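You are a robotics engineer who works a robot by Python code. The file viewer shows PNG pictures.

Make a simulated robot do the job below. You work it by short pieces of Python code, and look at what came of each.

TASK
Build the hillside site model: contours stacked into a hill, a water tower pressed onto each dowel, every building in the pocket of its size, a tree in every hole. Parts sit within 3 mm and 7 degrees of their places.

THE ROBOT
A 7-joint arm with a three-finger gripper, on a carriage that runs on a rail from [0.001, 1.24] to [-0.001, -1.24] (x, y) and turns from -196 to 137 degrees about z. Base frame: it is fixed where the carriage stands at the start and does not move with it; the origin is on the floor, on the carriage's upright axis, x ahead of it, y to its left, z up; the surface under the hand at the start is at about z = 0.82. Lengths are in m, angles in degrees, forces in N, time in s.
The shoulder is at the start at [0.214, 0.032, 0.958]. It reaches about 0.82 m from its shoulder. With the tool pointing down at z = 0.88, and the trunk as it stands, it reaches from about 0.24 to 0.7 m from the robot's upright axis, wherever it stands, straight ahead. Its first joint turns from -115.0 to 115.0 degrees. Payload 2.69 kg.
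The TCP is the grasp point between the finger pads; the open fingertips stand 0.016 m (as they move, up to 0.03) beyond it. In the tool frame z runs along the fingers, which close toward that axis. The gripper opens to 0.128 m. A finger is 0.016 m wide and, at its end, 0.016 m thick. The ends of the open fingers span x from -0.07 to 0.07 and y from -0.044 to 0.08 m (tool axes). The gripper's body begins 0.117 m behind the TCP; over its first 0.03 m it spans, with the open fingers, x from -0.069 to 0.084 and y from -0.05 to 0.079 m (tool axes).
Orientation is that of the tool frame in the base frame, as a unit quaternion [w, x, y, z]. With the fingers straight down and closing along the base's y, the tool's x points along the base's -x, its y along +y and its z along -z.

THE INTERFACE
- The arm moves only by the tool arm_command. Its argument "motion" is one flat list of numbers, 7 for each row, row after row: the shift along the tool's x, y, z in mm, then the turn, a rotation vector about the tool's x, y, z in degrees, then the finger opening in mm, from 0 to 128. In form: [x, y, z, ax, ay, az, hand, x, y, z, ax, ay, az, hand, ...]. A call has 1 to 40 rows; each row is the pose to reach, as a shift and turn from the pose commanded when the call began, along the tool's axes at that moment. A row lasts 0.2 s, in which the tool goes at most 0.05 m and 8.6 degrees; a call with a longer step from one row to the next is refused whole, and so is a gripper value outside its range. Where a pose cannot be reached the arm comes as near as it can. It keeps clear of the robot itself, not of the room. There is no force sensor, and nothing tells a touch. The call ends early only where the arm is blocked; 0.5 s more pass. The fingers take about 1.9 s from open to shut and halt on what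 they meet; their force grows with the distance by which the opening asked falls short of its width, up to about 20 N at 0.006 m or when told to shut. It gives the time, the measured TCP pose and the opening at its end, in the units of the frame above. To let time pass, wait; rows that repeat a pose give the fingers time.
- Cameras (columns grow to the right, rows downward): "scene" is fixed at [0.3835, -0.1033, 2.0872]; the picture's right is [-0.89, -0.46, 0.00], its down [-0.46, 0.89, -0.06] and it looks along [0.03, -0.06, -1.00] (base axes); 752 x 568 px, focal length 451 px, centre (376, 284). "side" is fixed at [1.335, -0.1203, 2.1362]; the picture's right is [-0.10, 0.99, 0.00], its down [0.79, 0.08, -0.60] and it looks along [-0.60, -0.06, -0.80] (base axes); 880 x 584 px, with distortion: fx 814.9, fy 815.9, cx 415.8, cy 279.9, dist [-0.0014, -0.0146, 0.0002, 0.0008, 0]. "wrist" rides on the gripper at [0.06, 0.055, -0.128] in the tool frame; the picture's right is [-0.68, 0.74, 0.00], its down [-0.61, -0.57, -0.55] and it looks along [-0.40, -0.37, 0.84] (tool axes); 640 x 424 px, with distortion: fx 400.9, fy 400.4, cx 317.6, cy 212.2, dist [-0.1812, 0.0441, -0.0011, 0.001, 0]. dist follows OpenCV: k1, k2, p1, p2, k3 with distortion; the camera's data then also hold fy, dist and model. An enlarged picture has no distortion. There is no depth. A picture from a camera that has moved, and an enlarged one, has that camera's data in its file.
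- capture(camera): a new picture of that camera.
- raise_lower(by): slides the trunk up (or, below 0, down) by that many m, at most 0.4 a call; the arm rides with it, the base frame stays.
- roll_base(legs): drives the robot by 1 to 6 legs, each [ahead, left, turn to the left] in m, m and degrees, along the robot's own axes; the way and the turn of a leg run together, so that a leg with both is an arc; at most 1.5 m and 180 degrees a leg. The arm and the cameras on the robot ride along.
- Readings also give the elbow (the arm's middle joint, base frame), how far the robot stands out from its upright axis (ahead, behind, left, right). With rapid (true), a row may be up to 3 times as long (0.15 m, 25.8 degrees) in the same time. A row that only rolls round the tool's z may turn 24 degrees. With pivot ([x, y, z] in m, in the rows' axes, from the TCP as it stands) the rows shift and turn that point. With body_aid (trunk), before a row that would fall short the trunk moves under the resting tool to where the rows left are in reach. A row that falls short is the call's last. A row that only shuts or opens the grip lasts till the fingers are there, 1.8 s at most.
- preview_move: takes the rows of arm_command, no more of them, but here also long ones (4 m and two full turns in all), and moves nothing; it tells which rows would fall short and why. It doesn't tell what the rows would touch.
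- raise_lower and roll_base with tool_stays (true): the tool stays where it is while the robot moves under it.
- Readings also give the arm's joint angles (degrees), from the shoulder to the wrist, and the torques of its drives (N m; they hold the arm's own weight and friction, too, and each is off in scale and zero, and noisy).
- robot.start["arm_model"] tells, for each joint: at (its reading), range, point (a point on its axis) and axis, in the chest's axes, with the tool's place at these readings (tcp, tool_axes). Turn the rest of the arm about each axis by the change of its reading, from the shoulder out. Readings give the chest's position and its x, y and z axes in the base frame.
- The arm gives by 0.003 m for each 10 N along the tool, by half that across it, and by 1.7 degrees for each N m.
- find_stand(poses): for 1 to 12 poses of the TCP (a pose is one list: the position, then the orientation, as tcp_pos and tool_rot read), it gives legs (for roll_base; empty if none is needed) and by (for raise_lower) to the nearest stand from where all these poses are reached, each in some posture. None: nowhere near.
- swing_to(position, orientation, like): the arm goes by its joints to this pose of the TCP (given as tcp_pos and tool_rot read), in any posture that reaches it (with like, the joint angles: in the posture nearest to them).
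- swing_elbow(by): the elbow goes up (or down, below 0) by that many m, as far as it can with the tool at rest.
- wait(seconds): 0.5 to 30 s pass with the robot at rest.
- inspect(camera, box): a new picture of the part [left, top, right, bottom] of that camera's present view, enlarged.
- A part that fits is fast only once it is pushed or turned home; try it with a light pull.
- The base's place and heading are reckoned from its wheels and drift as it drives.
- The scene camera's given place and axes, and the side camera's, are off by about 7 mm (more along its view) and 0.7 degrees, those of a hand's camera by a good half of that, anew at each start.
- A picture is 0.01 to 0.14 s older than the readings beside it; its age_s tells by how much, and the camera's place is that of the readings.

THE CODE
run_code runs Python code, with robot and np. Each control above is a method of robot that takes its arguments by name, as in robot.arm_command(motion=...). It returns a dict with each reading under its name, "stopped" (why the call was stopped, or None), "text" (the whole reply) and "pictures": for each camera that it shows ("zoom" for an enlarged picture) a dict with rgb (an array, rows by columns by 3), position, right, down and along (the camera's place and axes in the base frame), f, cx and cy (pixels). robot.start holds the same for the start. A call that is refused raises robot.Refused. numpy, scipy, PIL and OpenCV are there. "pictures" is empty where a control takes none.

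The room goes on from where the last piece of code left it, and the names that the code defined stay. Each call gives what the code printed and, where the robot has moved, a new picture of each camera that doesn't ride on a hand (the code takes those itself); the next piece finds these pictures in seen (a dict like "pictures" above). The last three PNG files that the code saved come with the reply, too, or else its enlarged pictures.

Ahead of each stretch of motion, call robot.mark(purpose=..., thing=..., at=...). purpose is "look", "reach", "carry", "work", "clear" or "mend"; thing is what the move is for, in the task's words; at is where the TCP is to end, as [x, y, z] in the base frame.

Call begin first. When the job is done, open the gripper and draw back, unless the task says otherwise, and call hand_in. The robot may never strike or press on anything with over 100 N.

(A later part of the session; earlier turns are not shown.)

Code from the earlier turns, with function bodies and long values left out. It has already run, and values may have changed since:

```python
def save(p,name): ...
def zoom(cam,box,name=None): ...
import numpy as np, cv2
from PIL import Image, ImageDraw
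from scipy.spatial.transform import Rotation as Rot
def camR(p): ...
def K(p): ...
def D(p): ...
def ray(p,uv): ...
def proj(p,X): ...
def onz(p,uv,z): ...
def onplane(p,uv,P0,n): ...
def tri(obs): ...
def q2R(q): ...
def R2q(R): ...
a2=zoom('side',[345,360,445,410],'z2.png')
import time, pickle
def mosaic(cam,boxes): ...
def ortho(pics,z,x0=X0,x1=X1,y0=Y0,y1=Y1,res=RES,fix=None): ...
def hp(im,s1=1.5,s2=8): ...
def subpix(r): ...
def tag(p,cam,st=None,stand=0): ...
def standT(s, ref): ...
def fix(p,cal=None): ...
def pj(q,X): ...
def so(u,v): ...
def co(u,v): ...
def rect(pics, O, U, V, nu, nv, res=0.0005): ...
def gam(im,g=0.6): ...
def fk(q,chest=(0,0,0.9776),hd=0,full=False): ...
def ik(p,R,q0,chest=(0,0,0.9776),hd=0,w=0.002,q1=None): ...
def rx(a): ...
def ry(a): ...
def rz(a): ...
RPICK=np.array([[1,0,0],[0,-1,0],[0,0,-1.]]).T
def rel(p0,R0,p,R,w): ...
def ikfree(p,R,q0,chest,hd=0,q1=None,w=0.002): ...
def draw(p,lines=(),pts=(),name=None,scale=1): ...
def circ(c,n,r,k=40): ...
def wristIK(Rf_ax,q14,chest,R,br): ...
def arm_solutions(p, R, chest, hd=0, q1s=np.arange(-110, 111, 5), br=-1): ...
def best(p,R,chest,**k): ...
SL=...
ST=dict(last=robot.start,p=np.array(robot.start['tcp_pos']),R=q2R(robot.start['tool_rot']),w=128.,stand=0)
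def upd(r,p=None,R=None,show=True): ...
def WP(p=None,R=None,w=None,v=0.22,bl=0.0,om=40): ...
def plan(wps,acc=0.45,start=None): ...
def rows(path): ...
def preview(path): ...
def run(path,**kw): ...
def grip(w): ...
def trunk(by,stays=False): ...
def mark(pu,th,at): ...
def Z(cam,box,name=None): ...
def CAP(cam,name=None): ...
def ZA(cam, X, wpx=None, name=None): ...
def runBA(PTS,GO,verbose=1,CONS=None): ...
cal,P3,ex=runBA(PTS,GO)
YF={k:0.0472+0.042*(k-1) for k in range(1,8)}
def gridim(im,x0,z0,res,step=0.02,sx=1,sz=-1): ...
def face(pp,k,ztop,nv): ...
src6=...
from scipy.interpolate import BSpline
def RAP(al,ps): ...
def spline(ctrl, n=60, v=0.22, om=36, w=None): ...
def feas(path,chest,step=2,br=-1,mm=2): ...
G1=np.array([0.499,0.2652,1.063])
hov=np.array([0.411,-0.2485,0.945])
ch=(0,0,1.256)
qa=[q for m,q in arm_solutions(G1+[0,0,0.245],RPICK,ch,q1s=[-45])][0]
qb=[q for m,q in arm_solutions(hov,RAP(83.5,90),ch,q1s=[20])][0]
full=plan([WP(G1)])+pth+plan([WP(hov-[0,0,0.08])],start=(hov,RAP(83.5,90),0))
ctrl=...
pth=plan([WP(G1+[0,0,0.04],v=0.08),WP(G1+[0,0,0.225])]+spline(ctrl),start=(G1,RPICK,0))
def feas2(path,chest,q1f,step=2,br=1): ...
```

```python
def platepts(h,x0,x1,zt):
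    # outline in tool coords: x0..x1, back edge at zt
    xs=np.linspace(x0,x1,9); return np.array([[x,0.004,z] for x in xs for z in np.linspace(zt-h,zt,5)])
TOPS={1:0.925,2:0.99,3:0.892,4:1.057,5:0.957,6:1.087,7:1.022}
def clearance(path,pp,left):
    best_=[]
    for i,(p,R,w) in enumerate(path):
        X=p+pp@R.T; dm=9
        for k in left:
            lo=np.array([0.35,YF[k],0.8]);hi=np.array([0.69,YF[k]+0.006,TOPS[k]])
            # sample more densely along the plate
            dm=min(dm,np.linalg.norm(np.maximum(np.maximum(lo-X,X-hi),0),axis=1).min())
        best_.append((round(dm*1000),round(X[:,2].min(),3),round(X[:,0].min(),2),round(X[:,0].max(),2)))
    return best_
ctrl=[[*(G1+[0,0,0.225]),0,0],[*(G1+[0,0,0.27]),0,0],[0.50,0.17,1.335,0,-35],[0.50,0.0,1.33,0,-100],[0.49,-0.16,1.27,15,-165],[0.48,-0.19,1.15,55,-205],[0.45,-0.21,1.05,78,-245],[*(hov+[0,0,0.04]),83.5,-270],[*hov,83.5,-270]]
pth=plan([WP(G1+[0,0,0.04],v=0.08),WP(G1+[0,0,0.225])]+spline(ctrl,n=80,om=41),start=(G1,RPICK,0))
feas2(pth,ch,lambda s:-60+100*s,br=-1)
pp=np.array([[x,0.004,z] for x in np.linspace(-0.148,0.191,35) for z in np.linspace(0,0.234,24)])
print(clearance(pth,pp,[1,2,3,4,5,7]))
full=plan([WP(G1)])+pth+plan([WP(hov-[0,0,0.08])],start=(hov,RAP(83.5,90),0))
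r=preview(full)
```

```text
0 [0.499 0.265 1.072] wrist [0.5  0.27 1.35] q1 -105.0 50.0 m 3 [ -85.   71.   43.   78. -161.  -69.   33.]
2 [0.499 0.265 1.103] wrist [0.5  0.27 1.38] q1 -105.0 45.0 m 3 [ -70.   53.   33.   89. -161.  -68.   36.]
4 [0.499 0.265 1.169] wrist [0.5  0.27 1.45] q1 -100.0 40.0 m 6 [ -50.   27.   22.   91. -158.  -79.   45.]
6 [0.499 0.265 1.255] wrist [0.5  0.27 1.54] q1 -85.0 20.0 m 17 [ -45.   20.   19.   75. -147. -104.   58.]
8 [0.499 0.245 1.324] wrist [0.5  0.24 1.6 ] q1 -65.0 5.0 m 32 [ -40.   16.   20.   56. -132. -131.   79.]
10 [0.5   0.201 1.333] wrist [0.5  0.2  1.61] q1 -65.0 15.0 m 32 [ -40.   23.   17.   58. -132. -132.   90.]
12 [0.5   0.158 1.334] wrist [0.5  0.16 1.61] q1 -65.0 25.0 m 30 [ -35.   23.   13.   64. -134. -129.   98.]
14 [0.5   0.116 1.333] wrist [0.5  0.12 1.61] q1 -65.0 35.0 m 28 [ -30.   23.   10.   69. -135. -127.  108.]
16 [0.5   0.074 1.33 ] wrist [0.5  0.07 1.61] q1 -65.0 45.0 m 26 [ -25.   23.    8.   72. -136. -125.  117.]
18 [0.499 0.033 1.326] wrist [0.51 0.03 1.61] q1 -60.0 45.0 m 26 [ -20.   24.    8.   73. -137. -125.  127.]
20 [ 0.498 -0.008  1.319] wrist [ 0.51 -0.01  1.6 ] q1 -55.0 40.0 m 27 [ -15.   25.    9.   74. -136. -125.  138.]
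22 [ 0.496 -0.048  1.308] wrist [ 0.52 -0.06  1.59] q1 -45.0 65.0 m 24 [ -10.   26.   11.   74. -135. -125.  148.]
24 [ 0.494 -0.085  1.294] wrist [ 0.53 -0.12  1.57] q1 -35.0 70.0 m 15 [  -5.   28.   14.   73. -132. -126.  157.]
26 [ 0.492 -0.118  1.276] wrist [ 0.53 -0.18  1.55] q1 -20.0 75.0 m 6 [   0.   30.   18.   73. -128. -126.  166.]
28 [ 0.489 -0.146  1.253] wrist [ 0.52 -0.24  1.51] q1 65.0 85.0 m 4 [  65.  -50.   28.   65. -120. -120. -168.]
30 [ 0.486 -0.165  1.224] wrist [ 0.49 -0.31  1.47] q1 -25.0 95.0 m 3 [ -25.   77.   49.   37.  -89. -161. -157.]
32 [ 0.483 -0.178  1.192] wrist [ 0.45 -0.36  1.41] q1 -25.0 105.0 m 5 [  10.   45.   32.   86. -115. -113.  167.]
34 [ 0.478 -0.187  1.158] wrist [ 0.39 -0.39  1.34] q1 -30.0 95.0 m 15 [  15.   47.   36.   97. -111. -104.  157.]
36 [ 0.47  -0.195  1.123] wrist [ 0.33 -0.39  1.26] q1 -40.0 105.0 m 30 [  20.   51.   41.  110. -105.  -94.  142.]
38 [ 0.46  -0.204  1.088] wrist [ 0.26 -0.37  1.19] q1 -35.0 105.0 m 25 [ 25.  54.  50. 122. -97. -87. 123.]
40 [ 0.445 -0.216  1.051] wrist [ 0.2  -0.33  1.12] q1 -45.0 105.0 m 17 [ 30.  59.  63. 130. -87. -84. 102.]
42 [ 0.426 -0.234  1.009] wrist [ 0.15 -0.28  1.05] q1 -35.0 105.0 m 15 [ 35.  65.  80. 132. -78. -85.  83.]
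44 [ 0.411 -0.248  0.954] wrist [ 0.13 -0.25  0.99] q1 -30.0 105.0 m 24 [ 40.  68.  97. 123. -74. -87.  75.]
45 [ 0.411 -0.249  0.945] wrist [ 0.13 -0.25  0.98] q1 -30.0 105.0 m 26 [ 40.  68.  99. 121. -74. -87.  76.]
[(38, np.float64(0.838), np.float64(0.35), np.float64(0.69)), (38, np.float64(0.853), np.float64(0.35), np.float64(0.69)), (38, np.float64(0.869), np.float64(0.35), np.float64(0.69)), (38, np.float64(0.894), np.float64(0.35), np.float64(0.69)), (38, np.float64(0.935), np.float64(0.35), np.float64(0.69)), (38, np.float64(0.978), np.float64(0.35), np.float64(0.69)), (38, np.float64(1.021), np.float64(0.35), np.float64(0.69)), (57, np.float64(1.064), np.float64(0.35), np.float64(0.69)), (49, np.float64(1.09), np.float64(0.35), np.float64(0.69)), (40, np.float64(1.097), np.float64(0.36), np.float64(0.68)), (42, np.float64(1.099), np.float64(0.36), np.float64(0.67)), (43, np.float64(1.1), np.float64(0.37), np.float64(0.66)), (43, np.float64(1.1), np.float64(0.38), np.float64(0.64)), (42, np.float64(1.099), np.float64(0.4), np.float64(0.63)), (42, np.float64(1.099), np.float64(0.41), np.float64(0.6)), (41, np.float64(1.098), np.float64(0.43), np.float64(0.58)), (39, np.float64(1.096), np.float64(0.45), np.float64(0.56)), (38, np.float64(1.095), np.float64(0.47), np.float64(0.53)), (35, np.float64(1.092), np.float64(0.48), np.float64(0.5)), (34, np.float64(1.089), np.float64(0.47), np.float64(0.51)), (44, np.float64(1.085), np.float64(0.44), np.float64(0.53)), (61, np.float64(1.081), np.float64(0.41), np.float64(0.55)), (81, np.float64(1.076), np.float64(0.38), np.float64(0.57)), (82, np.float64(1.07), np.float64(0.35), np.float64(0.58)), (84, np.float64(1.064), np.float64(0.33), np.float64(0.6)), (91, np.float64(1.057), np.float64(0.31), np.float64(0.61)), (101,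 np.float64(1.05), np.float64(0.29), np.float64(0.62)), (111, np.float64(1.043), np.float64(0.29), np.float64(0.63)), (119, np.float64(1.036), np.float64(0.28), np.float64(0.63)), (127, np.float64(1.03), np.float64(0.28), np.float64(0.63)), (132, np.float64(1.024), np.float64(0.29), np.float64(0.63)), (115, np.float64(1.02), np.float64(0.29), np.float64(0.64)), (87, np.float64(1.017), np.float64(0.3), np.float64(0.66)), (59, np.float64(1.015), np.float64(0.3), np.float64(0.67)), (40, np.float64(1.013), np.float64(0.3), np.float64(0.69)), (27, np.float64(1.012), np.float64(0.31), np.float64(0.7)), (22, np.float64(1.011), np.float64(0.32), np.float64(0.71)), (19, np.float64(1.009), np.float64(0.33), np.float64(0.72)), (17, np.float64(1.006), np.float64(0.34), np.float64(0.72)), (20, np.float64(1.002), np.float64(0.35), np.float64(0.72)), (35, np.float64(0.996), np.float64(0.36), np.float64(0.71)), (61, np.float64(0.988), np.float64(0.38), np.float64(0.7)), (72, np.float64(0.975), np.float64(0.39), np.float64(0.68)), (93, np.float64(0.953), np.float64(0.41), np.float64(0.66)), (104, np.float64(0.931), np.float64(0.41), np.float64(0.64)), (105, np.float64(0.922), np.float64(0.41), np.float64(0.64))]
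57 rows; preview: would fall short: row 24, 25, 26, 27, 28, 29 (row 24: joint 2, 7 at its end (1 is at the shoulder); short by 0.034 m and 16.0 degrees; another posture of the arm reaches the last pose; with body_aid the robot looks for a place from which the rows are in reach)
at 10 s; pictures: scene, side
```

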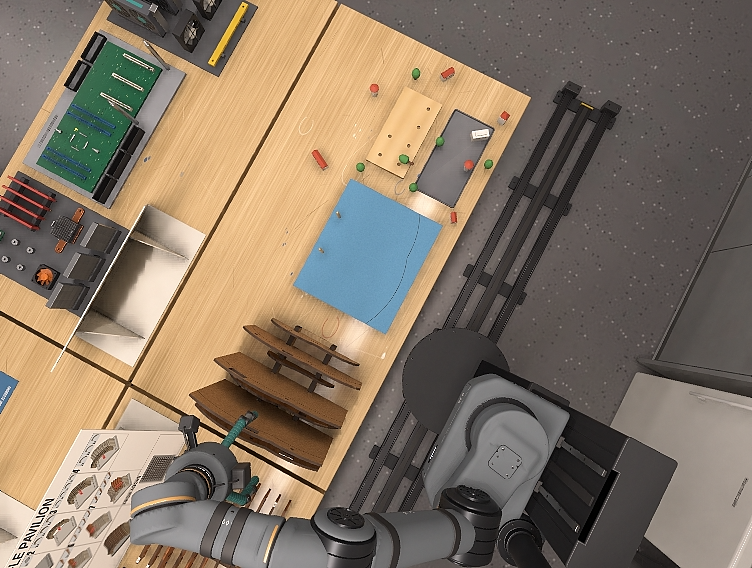

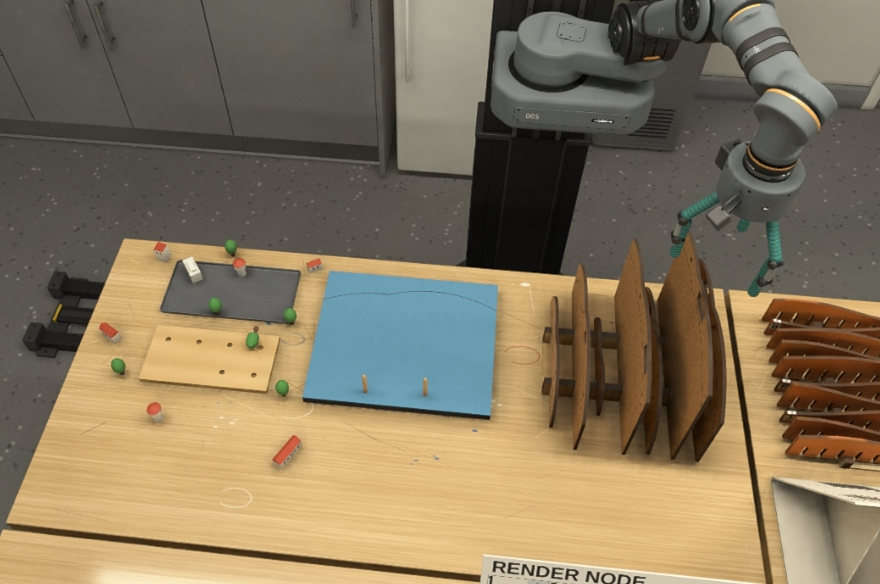

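```python
def prev(path):
    k=int(np.ceil(len(path)/40)); idx=np.unique(np.round(np.linspace(0,len(path)-1,min(40,len(path)))).astype(int))
    return robot.preview_move(motion=rows([path[i] for i in idx]))['text']
cands={
'a':[[0.50,0.17,1.335,0,-30],[0.50,0.0,1.33,0,-80],[0.46,-0.15,1.28,15,-135],[0.42,-0.19,1.19,50,-170],[0.40,-0.20,1.10,75,-225]],
'b':[[0.50,0.17,1.335,0,-30],[0.48,0.0,1.33,0,-80],[0.43,-0.15,1.27,15,-135],[0.38,-0.20,1.18,45,-165],[0.38,-0.21,1.10,72,-225]],
'c':[[0.50,0.17,1.335,0,-30],[0.50,0.0,1.33,5,-85],[0.46,-0.12,1.25,25,-135],[0.42,-0.16,1.17,55,-165],[0.40,-0.18,1.11,78,-220]],
}
PATHS={}
for k,mid in cands.items():
    ctrl=[[*(G1+[0,0,0.225]),0,0],[*(G1+[0,0,0.27]),0,0]]+mid+[[*(hov+[0,0,0.07]),83.5,-270],[*hov,83.5,-270]]
    pth=plan([WP(G1+[0,0,0.04],v=0.08),WP(G1+[0,0,0.225])]+spline(ctrl,n=80,om=41),start=(G1,RPICK,0)); PATHS[k]=ctrl
    cl=clearance(pth,pp,[1,2,3,4,5,7])
    print(k,len(pth),min(c_[0] for c_ in cl),min(c_[2] for c_ in cl),prev(plan([WP(G1)])+pth+plan([WP(hov-[0,0,0.08])],start=(hov,RAP(83.5,90),0))))
    feas2(pth[20:],ch,lambda s:-20+60*s,br=-1,step=3)
```

```text
a 46 36 0.2 would fall short: row 32, 33, 34, 35, 36, 37, 38, 39, 40 (row 32: joint 2, 7 at its end (1 is at the shoulder); short by 0.01 m and 6.0 degrees; another posture of the arm reaches the last pose; with body_aid the robot looks for a place from which the rows are in reach)
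0 [ 0.482 -0.061  1.307] wrist [ 0.52 -0.07  1.58] q1 -45.0 55.0 m 29 [ -20.   42.   14.   70. -135. -129.  127.]
3 [ 0.465 -0.118  1.282] wrist [ 0.53 -0.16  1.55] q1 -30.0 50.0 m 27 [ -15.   48.   22.   66. -127. -137.  145.]
6 [ 0.446 -0.158  1.247] wrist [ 0.52 -0.27  1.49] q1 -10.0 80.0 m 11 [  -5.   48.   31.   65. -116. -144.  161.]
9 [ 0.429 -0.18   1.207] wrist [ 0.48 -0.36  1.41] q1 5.0 100.0 m 5 [   5.   48.   38.   72. -109. -141.  167.]
12 [ 0.416 -0.191  1.167] wrist [ 0.39 -0.42  1.32] q1 0.0 95.0 m 11 [  10.   55.   44.   83. -108. -130.  161.]
15 [ 0.409 -0.2    1.128] wrist [ 0.29 -0.43  1.24] q1 -25.0 105.0 m 25 [  15.   63.   49.   99. -108. -113.  147.]
18 [ 0.406 -0.213  1.089] wrist [ 0.2  -0.39  1.17] q1 -30.0 105.0 m 29 [  25.   65.   55.  118. -104.  -94.  124.]
21 [ 0.408 -0.232  1.04 ] wrist [ 0.14 -0.31  1.09] q1 -35.0 105.0 m 18 [ 30.  73.  70. 129. -90. -84.  97.]
24 [ 0.411 -0.248  0.954] wrist [ 0.13 -0.25  0.99] q1 -30.0 105.0 m 24 [ 40.  68.  97. 123. -74. -87.  75.]
25 [ 0.411 -0.249  0.945] wrist [ 0.13 -0.25  0.98] q1 -30.0 105.0 m 26 [ 40.  68.  99. 121. -74. -87.  76.]
b 45 32 0.17 would fall short: row 32, 33, 34, 35, 36, 37, 38, 39, 40 (row 32: joint 2, 7 at its end (1 is at the shoulder); short by 0.009 m and 6.0 degrees; another posture of the arm reaches the last pose; with body_aid the robot looks for a place from which the rows are in reach)
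0 [ 0.455 -0.07   1.299] wrist [ 0.49 -0.08  1.58] q1 -55.0 65.0 m 26 [ -20.   45.   10.   78. -138. -124.  124.]
3 [ 0.432 -0.13   1.268] wrist [ 0.49 -0.18  1.54] q1 -40.0 90.0 m 30 [ -15.   53.   18.   76. -134. -129.  137.]
6 [ 0.406 -0.172  1.225] wrist [ 0.48 -0.29  1.47] q1 -25.0 100.0 m 23 [  -5.   55.   28.   76. -126. -133.  149.]
9 [ 0.388 -0.193  1.182] wrist [ 0.42 -0.39  1.38] q1 -10.0 85.0 m 14 [   0.   62.   40.   76. -116. -136.  158.]
12 [ 0.382 -0.204  1.146] wrist [ 0.34 -0.43  1.3 ] q1 -5.0 105.0 m 19 [  10.   63.   45.   88. -114. -123.  153.]
15 [ 0.384 -0.212  1.112] wrist [ 0.24 -0.42  1.23] q1 -30.0 105.0 m 30 [  15.   71.   50.  102. -111. -108.  142.]
18 [ 0.392 -0.224  1.074] wrist [ 0.17 -0.37  1.15] q1 -40.0 105.0 m 27 [  25.   72.   57.  120. -104.  -90.  119.]
21 [ 0.405 -0.241  1.017] wrist [ 0.13 -0.29  1.06] q1 -30.0 105.0 m 18 [ 30.  77.  77. 129. -86. -84.  89.]
24 [ 0.411 -0.248  0.945] wrist [ 0.13 -0.25  0.98] q1 -30.0 105.0 m 26 [ 40.  68.  99. 121. -74. -87.  76.]
c 45 34 0.19 would fall short: row 32, 33, 34, 35, 36, 37, 38, 39, 40 (row 32: joint 2, 7 at its end (1 is at the shoulder); short by 0.009 m and 6.0 degrees; another posture of the arm reaches the last pose; with body_aid the robot looks for a place from which the rows are in reach)
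0 [ 0.482 -0.047  1.294] wrist [ 0.55 -0.07  1.57] q1 -40.0 45.0 m 26 [ -20.   39.   20.   66. -128. -138.  138.]
3 [ 0.464 -0.098  1.258] wrist [ 0.56 -0.17  1.51] q1 -25.0 70.0 m 19 [ -15.   46.   28.   65. -121. -143.  153.]
6 [ 0.443 -0.135  1.216] wrist [ 0.54 -0.28  1.44] q1 -10.0 85.0 m 9 [  -5.   48.   37.   69. -112. -145.  163.]
9 [ 0.425 -0.155  1.176] wrist [ 0.47 -0.37  1.35] q1 0.0 105.0 m 6 [   0.   56.   46.   73. -105. -143.  166.]
12 [ 0.413 -0.169  1.144] wrist [ 0.37 -0.42  1.27] q1 -5.0 105.0 m 17 [  10.   58.   49.   89. -107. -126.  155.]
15 [ 0.407 -0.184  1.113] wrist [ 0.26 -0.41  1.2 ] q1 -15.0 105.0 m 32 [  15.   67.   53.  104. -107. -110.  140.]
18 [ 0.406 -0.207  1.075] wrist [ 0.18 -0.36  1.13] q1 -40.0 105.0 m 26 [  25.   70.   61.  121. -101.  -92.  116.]
21 [ 0.409 -0.236  1.017] wrist [ 0.14 -0.28  1.05] q1 -30.0 105.0 m 18 [ 30.  76.  79. 129. -86. -85.  89.]
24 [ 0.411 -0.248  0.945] wrist [ 0.13 -0.25  0.98] q1 -30.0 105.0 m 26 [ 40.  68.  99. 121. -74. -87.  76.]
at 10 s; pictures: scene, side
```

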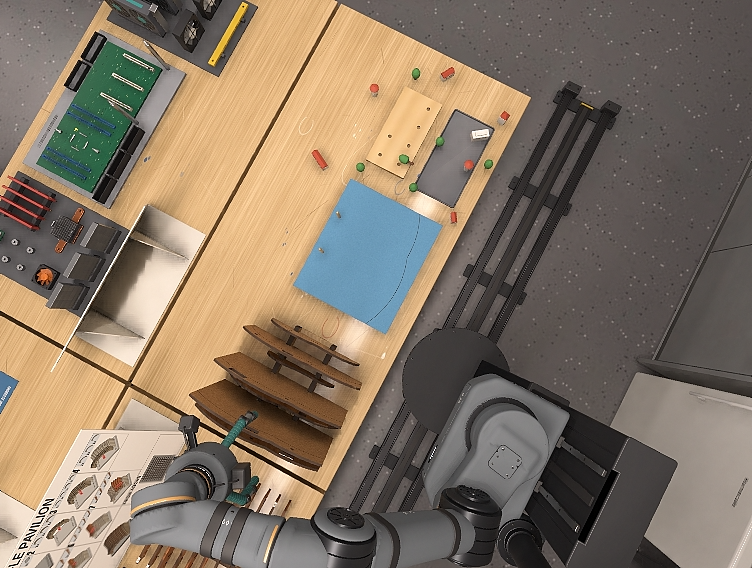

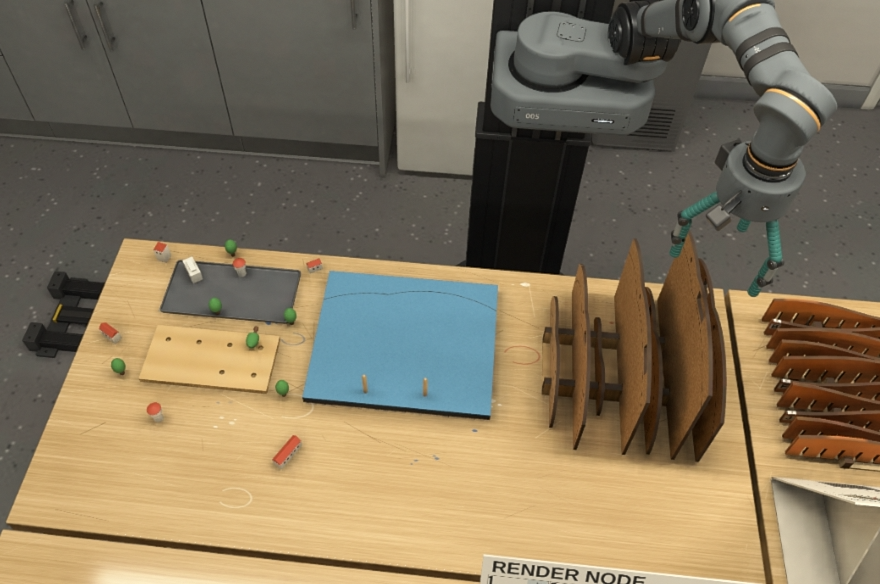

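```python
def rows(path):
    out=[];pv=np.zeros(3)
    for p,R,w in path:
        r_=rel(ST['p'],ST['R'],p,R,w); v=np.array(r_[3:6]); n=np.linalg.norm(v)
        if n>1e-6:
            alt=v*(1-360/n)
            if np.linalg.norm(alt-pv)<np.linalg.norm(v-pv): v=alt
        pv=v; out+=r_[:3]+list(v)+[r_[6]]
    return [float(round(x,3)) for x in out]
for k,ctrl in PATHS.items():
    pth=plan([WP(G1+[0,0,0.04],v=0.08),WP(G1+[0,0,0.225])]+spline(ctrl,n=80,om=41),start=(G1,RPICK,0))
    print(k,len(pth),prev(plan([WP(G1)])+pth+plan([WP(hov-[0,0,0.08])],start=(hov,RAP(83.5,90),0))))
```

```text
a 46 every row is in reach
b 45 every row is in reach
c 45 every row is in reach
at 10 s; pictures: scene, side
```

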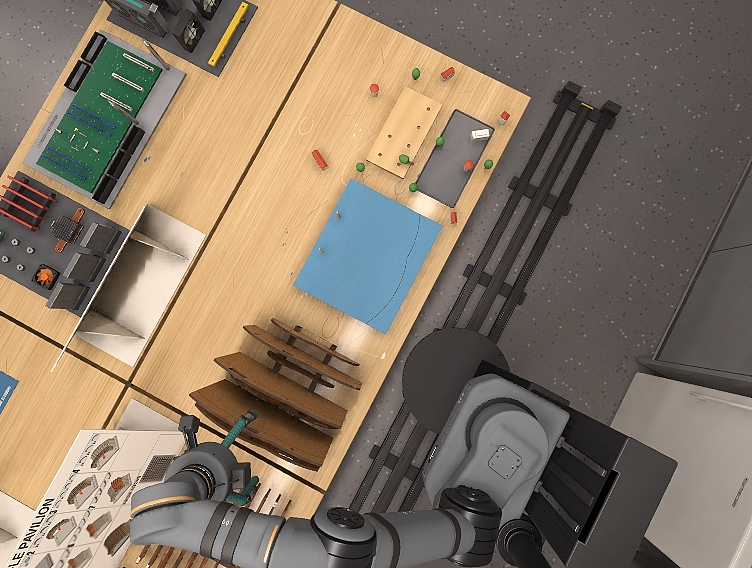

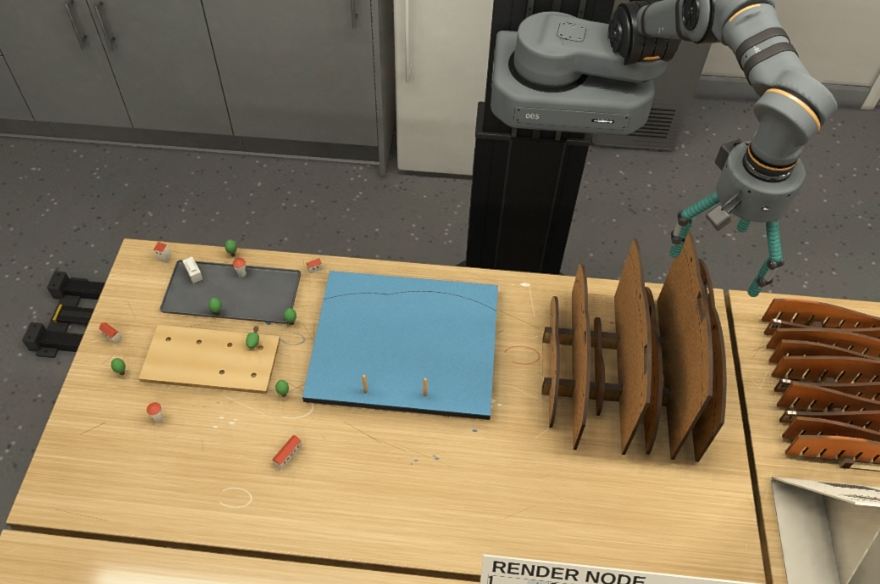

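```python
def bodyclear(path,pp,cz):
    o=[]
    for p,R,w in path:
        X=p+pp@R.T
        lo=np.array([-0.2,-0.09,cz-0.19]);hi=np.array([0.17,0.21,cz-0.09])
        d1=np.linalg.norm(np.maximum(np.maximum(lo-X,X-hi),0),axis=1).min()
        rr=np.maximum(np.hypot(X[:,0]-0.06,X[:,1])-0.232,0); zz=np.maximum(np.maximum(cz-0.11-X[:,2],X[:,2]-cz-0.08),0)
        o.append(round(min(d1,np.hypot(rr,zz).min())*1000))
    return o
for k,ctrl in PATHS.items():
    pth=plan([WP(G1+[0,0,0.04],v=0.08),WP(G1+[0,0,0.225])]+spline(ctrl,n=80,om=41),start=(G1,RPICK,0)); print(k,bodyclear(pth,pp,1.256)[18:])
mark('reach','largest contour',G1)
r=run(plan([WP([0.499,0.2652,1.115],w=38,v=0.09,bl=0.02),WP(G1,v=0.06)]))
k1=CAP('wrist','z1.png'); k2=ZA('side',G1+[0,0,0.03],150,'z2.png'); k3=ZA('scene',G1+[0,0,0.03],name='z3.png')
```

```text
a [182, 177, 168, 155, 139, 121, 99, 75, 53, 34, 18, 6, 0, 0, 0, 0, 1, 14, 27, 40, 54, 71, 93, 122, 157, 200, 225, 233]
b [160, 151, 140, 127, 111, 93, 74, 54, 35, 20, 8, 0, 0, 0, 0, 8, 19, 31, 43, 55, 69, 89, 117, 153, 198, 225, 233]
c [167, 156, 142, 125, 106, 85, 63, 43, 27, 13, 3, 0, 0, 0, 0, 8, 19, 29, 41, 54, 69, 90, 119, 154, 198, 225, 233]
t 12.8 stopped None tcp [0.4993 0.2646 1.0638] err mm [ 0.3 -0.6  0.8] deg [ 0.    0.23 -0.23] w 0.0382 
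  q [-99.1, 85.8, 52.3, 59.9, -157.0, -80.5, 36.4] tq [-0.77, -0.16, -17.08, -5.25, -0.09, 0.13, 0.06] chest [0.0, 0.0004, 1.2504]
at 13 s; pictures: scene, side, z1.png, z2.png, z3.png
```

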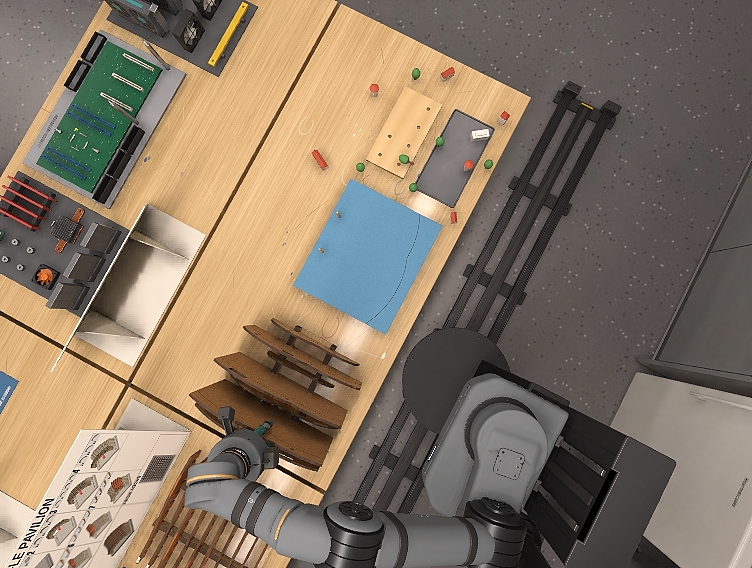

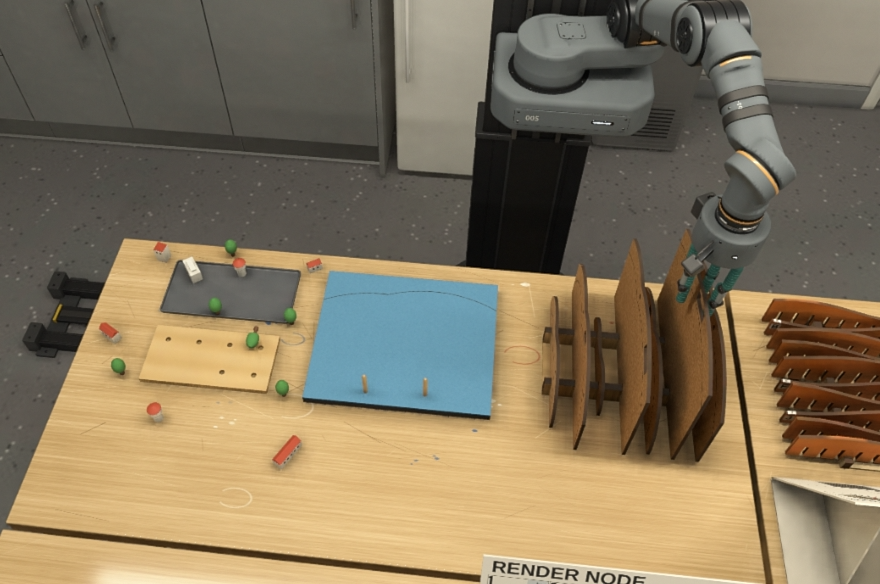

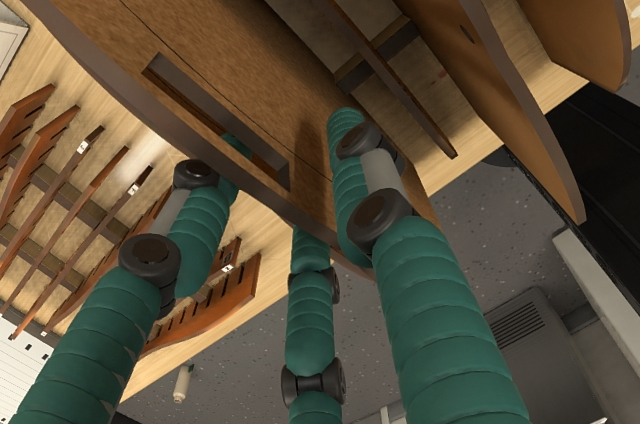

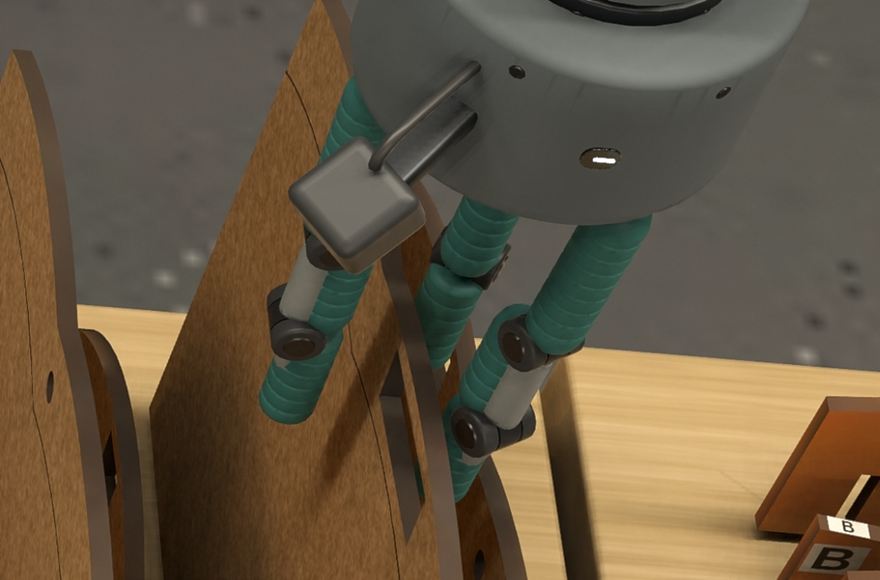

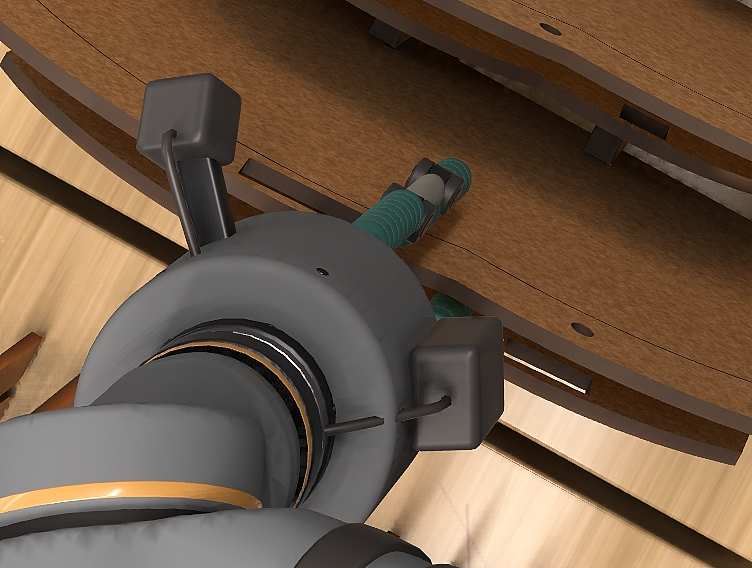

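```python
def totool(X,p): return p['R'].T@(np.array(X)-p['tcp'])
for o in [[(k1,(352,140)),(k2,(297,344))],[(k1,(149,252)),(k2,(518,345))],[(k1,(191,170)),(k2,(470,434))]]:
    X,e=tri([(fix(p),uv) for p,uv in o]); print(totool(X,k1)*1000,e)
r=grip(0)
from scipy.optimize import minimize
pps=np.array([[x,0.004,z] for x in np.linspace(-0.148,0.191,8) for z in np.linspace(0,0.234,5)])
def mkctrl(x): return [[*(G1+[0,0,0.225]),0,0],[*(G1+[0,0,0.27]),0,0]]+[list(r_) for r_ in x.reshape(-1,5)*[1,1,1,300,300]]+[[*(hov+[0,0,0.07]),83.5,-270],[*hov,83.5,-270]]
def cost(x):
    w=spline(mkctrl(x),n=24); path=[(k['p'],k['R'],0) for k in w]; c_=0
    for p,R,_ in path[2:]:
        s=arm_solutions(p,R,ch,q1s=[-30,-15,0,15,30],br=-1); ms=sorted([m for m,q in s],reverse=True)+[-20,-20]
        c_+=max(0,18-ms[1])**2*0.01
    c_+=sum(max(0,45-d)**2 for d in bodyclear(path,pps,1.256))*0.002
    c_+=sum(max(0,35-d[0])**2 for d in clearance(path,pps,[1,2,4]))*0.003
    L=sum(max(np.linalg.norm(path[i+1][0]-path[i][0])/0.22,np.degrees(Rot.from_matrix(path[i][1].T@path[i+1][1]).magnitude())/41) for i in range(len(path)-1))
    return c_+L*0.5
x0=(np.array([[0.50,0.17,1.335,0,-30],[0.51,0.0,1.33,0,-80],[0.50,-0.17,1.27,15,-135],[0.46,-0.23,1.17,45,-170],[0.43,-0.23,1.08,72,-225]])/[1,1,1,300,300]).ravel()
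rng=np.random.default_rng(0); bx,bc=x0,cost(x0); t0=time.time(); print(bc)
while time.time()-t0<60:
    x=bx+rng.normal(size=25)*0.012*(rng.random(25)<0.3); cc=cost(x)
    if cc<bc: bx,bc=x,cc
print(bc,np.array(mkctrl(bx)))
```

```text
[  8.803   33.5171 -10.7505] [0.7, 0.7]
[ 35.0942 -10.9923 -52.2192] [0.6, 0.6]
[ 36.1526  -9.9194 -12.6887] [0.1, 0.1]
t 13.8 stopped None tcp [0.499  0.2648 1.0636] err mm [ 0.  -0.4  0.6] deg [-0.11  0.23  0.  ] w 0.0132 
  q [-99.2, 85.8, 52.3, 59.9, -157.1, -80.5, 36.5] tq [0.13, -0.48, -16.98, -5.86, 0.01, -0.01, 0.07] chest [-0.0001, 0.0005, 1.2504]
13.41174745706842
3.4110170424792914 [[   0.499     0.2652    1.288     0.        0.    ]
 [   0.499     0.2652    1.333     0.        0.    ]
 [   0.5109    0.1192    1.329     5.8276  -60.0049]
 [   0.4825    0.0267    1.3328   12.6811  -72.151 ]
 [   0.4065   -0.1474    1.2248   34.2675 -120.5476]
 [   0.4181   -0.1804    1.1179   43.4732 -155.4191]
 [   0.4188   -0.2385    1.0353   63.4319 -181.0205]
 [   0.411    -0.2485    1.015    83.5    -270.    ]
 [   0.411    -0.2485    0.945    83.5    -270.    ]]
at 14 s; pictures: scene, side
```

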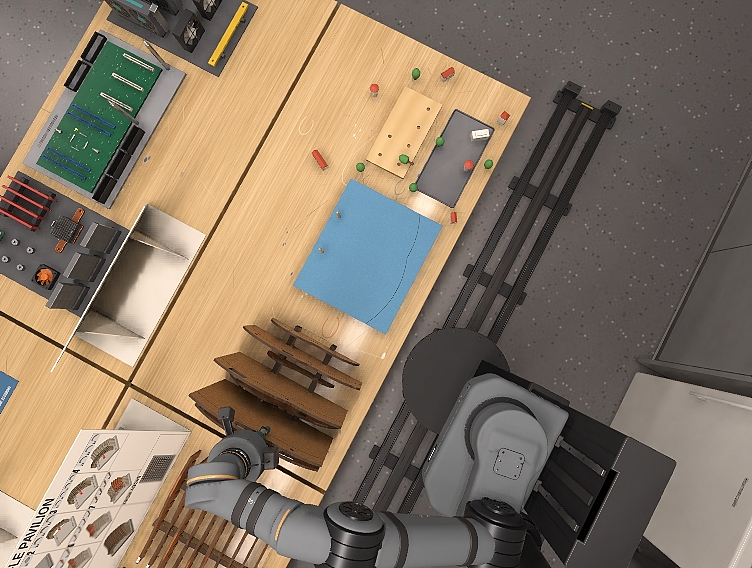

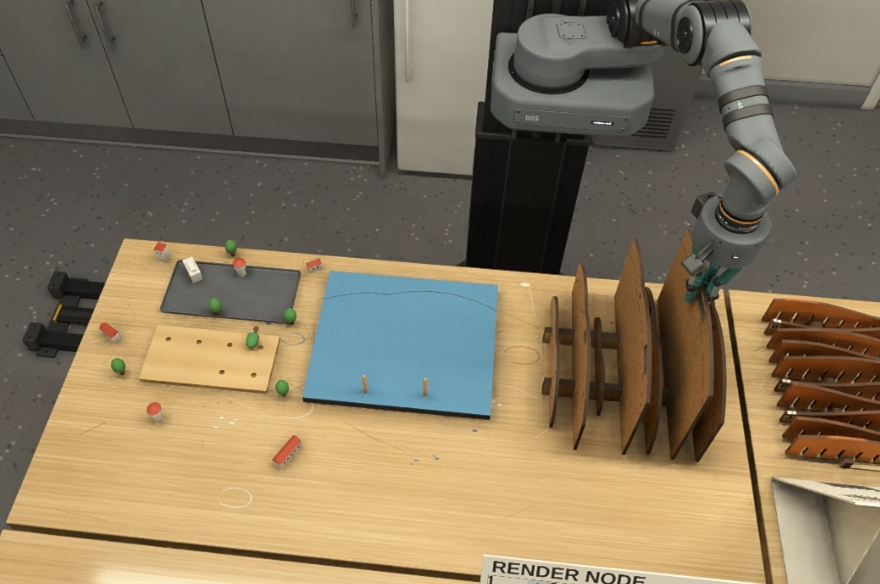

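```python
top=G1+[0,0,0.255]
ctrl=[[*top,0,0]]+mkctrl(bx)[2:]
ctrl[1][2]=1.335
car=plan(spline(ctrl,n=80,om=41),start=(top,RPICK,0))
lift=plan([WP(G1+[0,0,0.04],v=0.07),WP(top,v=0.2)])
print(len(lift),len(car),prev(lift+car))
print([c_[0] for c_ in clearance(car,pp,[1,2,3,4,5,7])]); print([float(c_[1]) for c_ in clearance(car,pp,[1])]); print(bodyclear(car,pp,1.25))
kk0=CAP('wrist')
mark('carry','largest contour',[0.411,-0.2485,0.865])
r=run(lift)
kk1=CAP('wrist','z1.png')
```

```text
11 38 every row is in reach
[74, 49, 31, 34, 36, 38, 40, 41, 42, 39, 40, 50, 64, 70, 59, 49, 42, 38, 40, 47, 40, 35, 40, 53, 67, 56, 42, 30, 30, 34, 37, 40, 45, 54, 71, 92, 103, 105]
[1.084, 1.086, 1.088, 1.091, 1.093, 1.095, 1.097, 1.098, 1.098, 1.096, 1.09, 1.08, 1.07, 1.06, 1.048, 1.036, 1.023, 1.008, 0.993, 0.978, 0.963, 0.952, 0.945, 0.943, 0.943, 0.945, 0.948, 0.951, 0.955, 0.959, 0.962, 0.965, 0.966, 0.966, 0.963, 0.951, 0.931, 0.922]
[159, 159, 160, 162, 164, 166, 167, 166, 160, 146, 125, 107, 93, 83, 77, 74, 73, 74, 74, 74, 75, 79, 83, 82, 84, 88, 91, 96, 97, 105, 110, 118, 129, 144, 165, 193, 220, 228]
t 16.4 stopped None tcp [0.4976 0.2643 1.3176] err mm [-1.4 -0.9 -0.4] deg [ 0.11  0.11 -0.11] w 0.0132 
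  q [-55.3, 34.2, 28.1, 42.4, -125.2, -141.1, 76.0] tq [-0.3, 0.29, -13.26, -5.48, -0.06, 0.08, -0.02] chest [0.0002, 0.0007, 1.2501]
at 16 s; pictures: scene, side, z1.png
```

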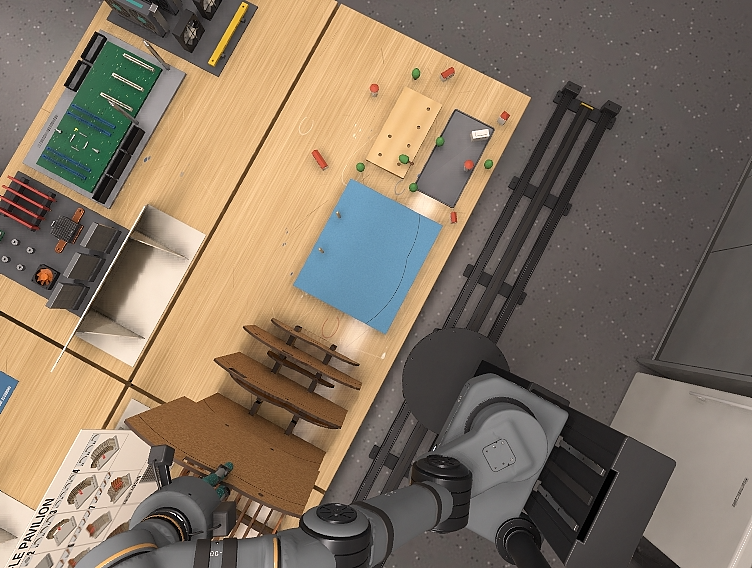

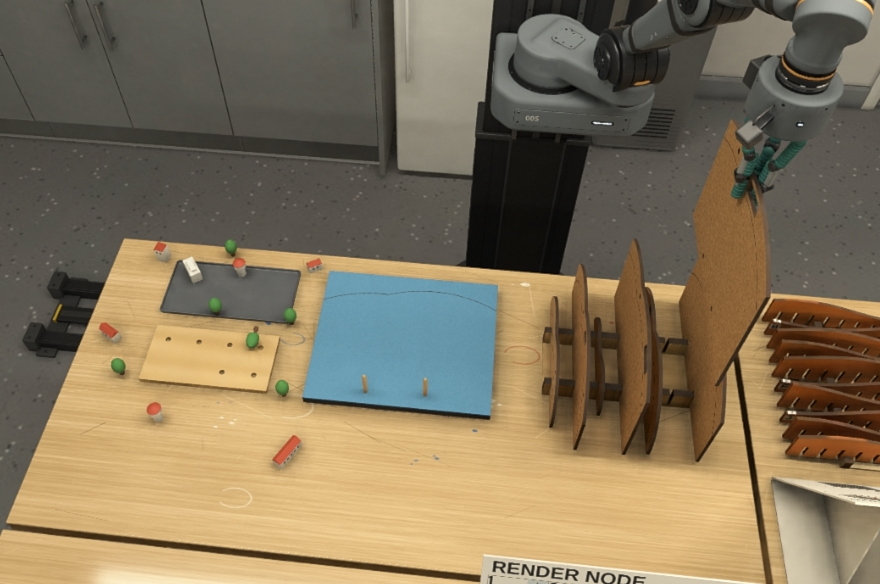

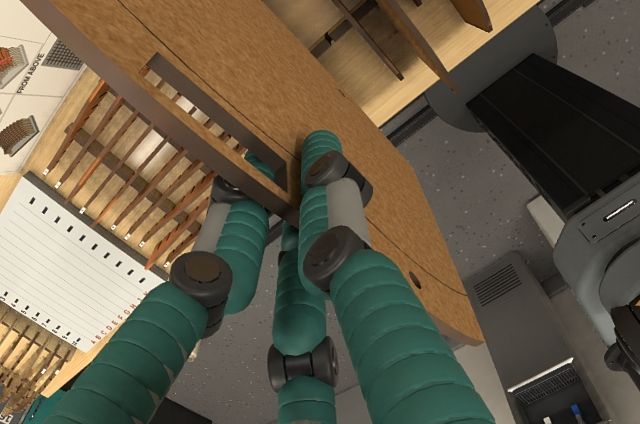

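```python
n1=Z('scene',[150,380,290,450],'z1.png')
n2=Z('side',[665,190,785,390])
n3=Z('wrist',[230,0,430,170],'z3.png')
Image.fromarray(np.vstack([gridim(gam(rect([pp_],[0.44,0.2577,1.13],[1,0,0],[0,0,-1],800,300,0.0002)),0.44,1.13,0.0002,step=0.01) for pp_ in (n1,n2)])).save('z2.png')
```

```text
at 16 s; pictures: z1.png, z3.png, z2.png
```

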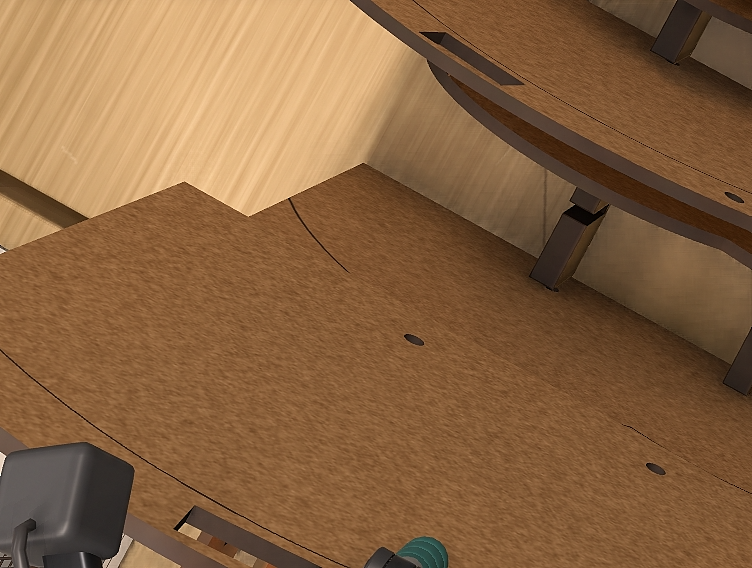

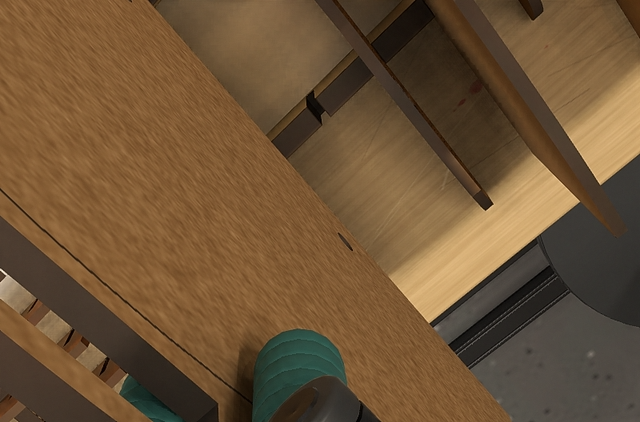

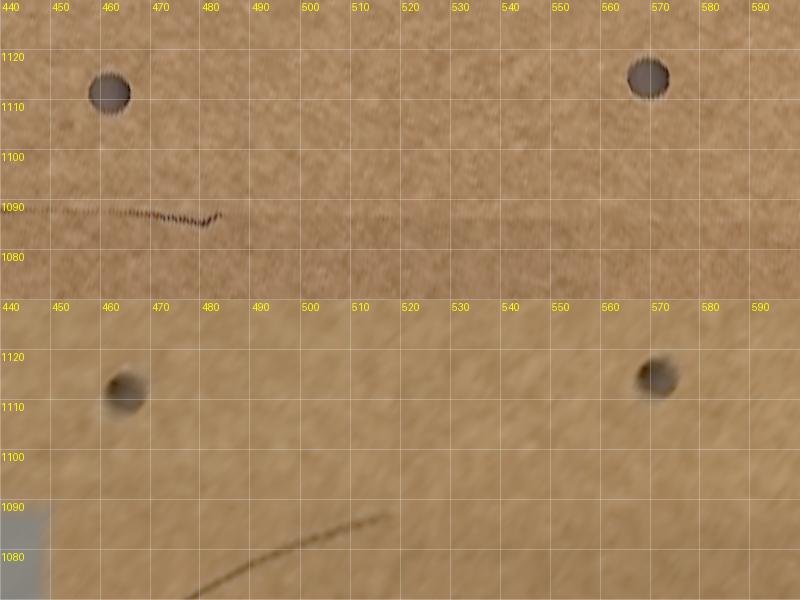

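```python
def rp(u,v): return np.array([0.44+u*0.0002,0.2577,1.13-v*0.0002])
H=[]
for uv1,uv2,extra in [((655.5,468.7),(125.5,93),[(fix(n3),(346,241.5))]),((414,339.7),(657,77),[])]:
    X,e=tri([(fix(n1),uv1),(fix(n2),pj(fix(n2),rp(*uv2))[0])]+extra); H.append(totool(X,n1)); print(X,e,H[-1]*1000)
H=np.array(H); print('spacing',np.linalg.norm(H[0]-H[1]),np.linalg.norm(P3['d1']-P3['d2']),'a2 f',a2['f'], 'dowel dia',38/a2['f']*((P3['d2']-a2['position'])@a2['along']))
DW=np.array([P3['d1'],P3['d2']])
def align(H,al,dz,DW=None,roll=0):
    # tool pose putting the holes (tool coords) dz above the dowel tips
    DW=DW if DW is not None else globals()['DW']
    R=RAP(al,90); v=R@(H[1]-H[0]); u=DW[1]-DW[0]
    ps=90+np.degrees(np.arctan2(u[1],u[0])-np.arctan2(v[1],v[0])); R=RAP(al,ps)
    return DW.mean(0)+[0,0,dz]-R@H.mean(0),R,ps
H1=H.copy(); H1[:,1]=0.0067
ph,Rh,ps=align(H1,86.5,0.031); print(ph,ps)
ctrl[-1]=[*ph,86.5,ps-360]; ctrl[-2]=[*(ph+[0,0,0.07]),86.5,ps-360]
car=plan(spline(ctrl,n=80,om=41)); print(len(car),prev(car)); print(min(c_[0] for c_ in clearance(car,pp,[1,2,3,4,5,7])),[float(c_[1]) for c_ in clearance(car,pp,[1])][-18:])
```

```text
[0.4624 0.2593 1.1076] [0.4, 0.5, 0.8] [-34.7846   5.4733 210.083 ]
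[0.5698 0.2585 1.1124] [0.0, 0.0] [ 72.6301   6.0856 204.9942]
spacing 0.1075369645924867 0.1080008556115123 a2 f 7171.4 dowel dia 0.007547744455081389
[ 0.4096 -0.2498  0.9336] 89.80397494732533
38 every row is in reach
29 [0.962, 0.951, 0.945, 0.943, 0.943, 0.945, 0.948, 0.952, 0.955, 0.959, 0.963, 0.965, 0.967, 0.967, 0.963, 0.952, 0.932, 0.923]
at 16 s; pictures: scene, side
```

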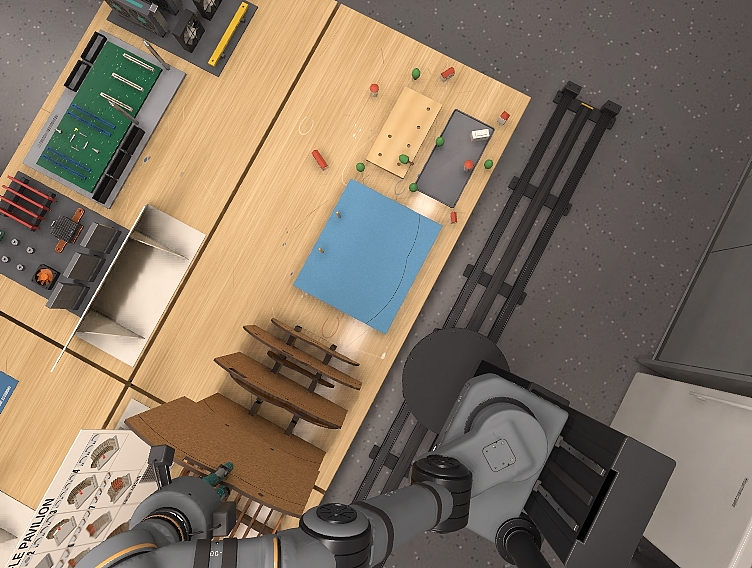

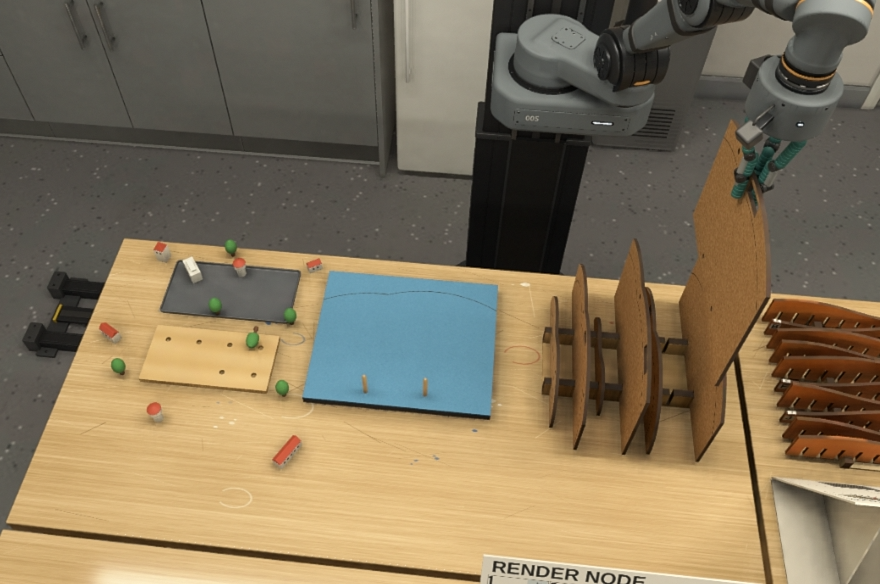

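```python
r=run(car)
h1=CAP('wrist','z1.png')
mid=DW.mean(0)+[0,0,0.025]
h2=ZA('side',mid,name='z2.png'); h3=ZA('scene',mid,name='z3.png')
```

```text
t 24.6 stopped None tcp [ 0.4104 -0.2494  0.9335] err mm [ 0.8  0.4 -0.1] deg [-0.35  0.51 -0.14] w 0.0132 
  q [-6.1, 114.1, 92.8, 97.5, -76.0, -99.8, 110.5] tq [0.3, -0.23, -12.59, 0.43, -0.57, -2.41, 0.13] chest [0.0003, -0.0001, 1.2383]
at 25 s; pictures: scene, side, z1.png, z2.png, z3.png
```

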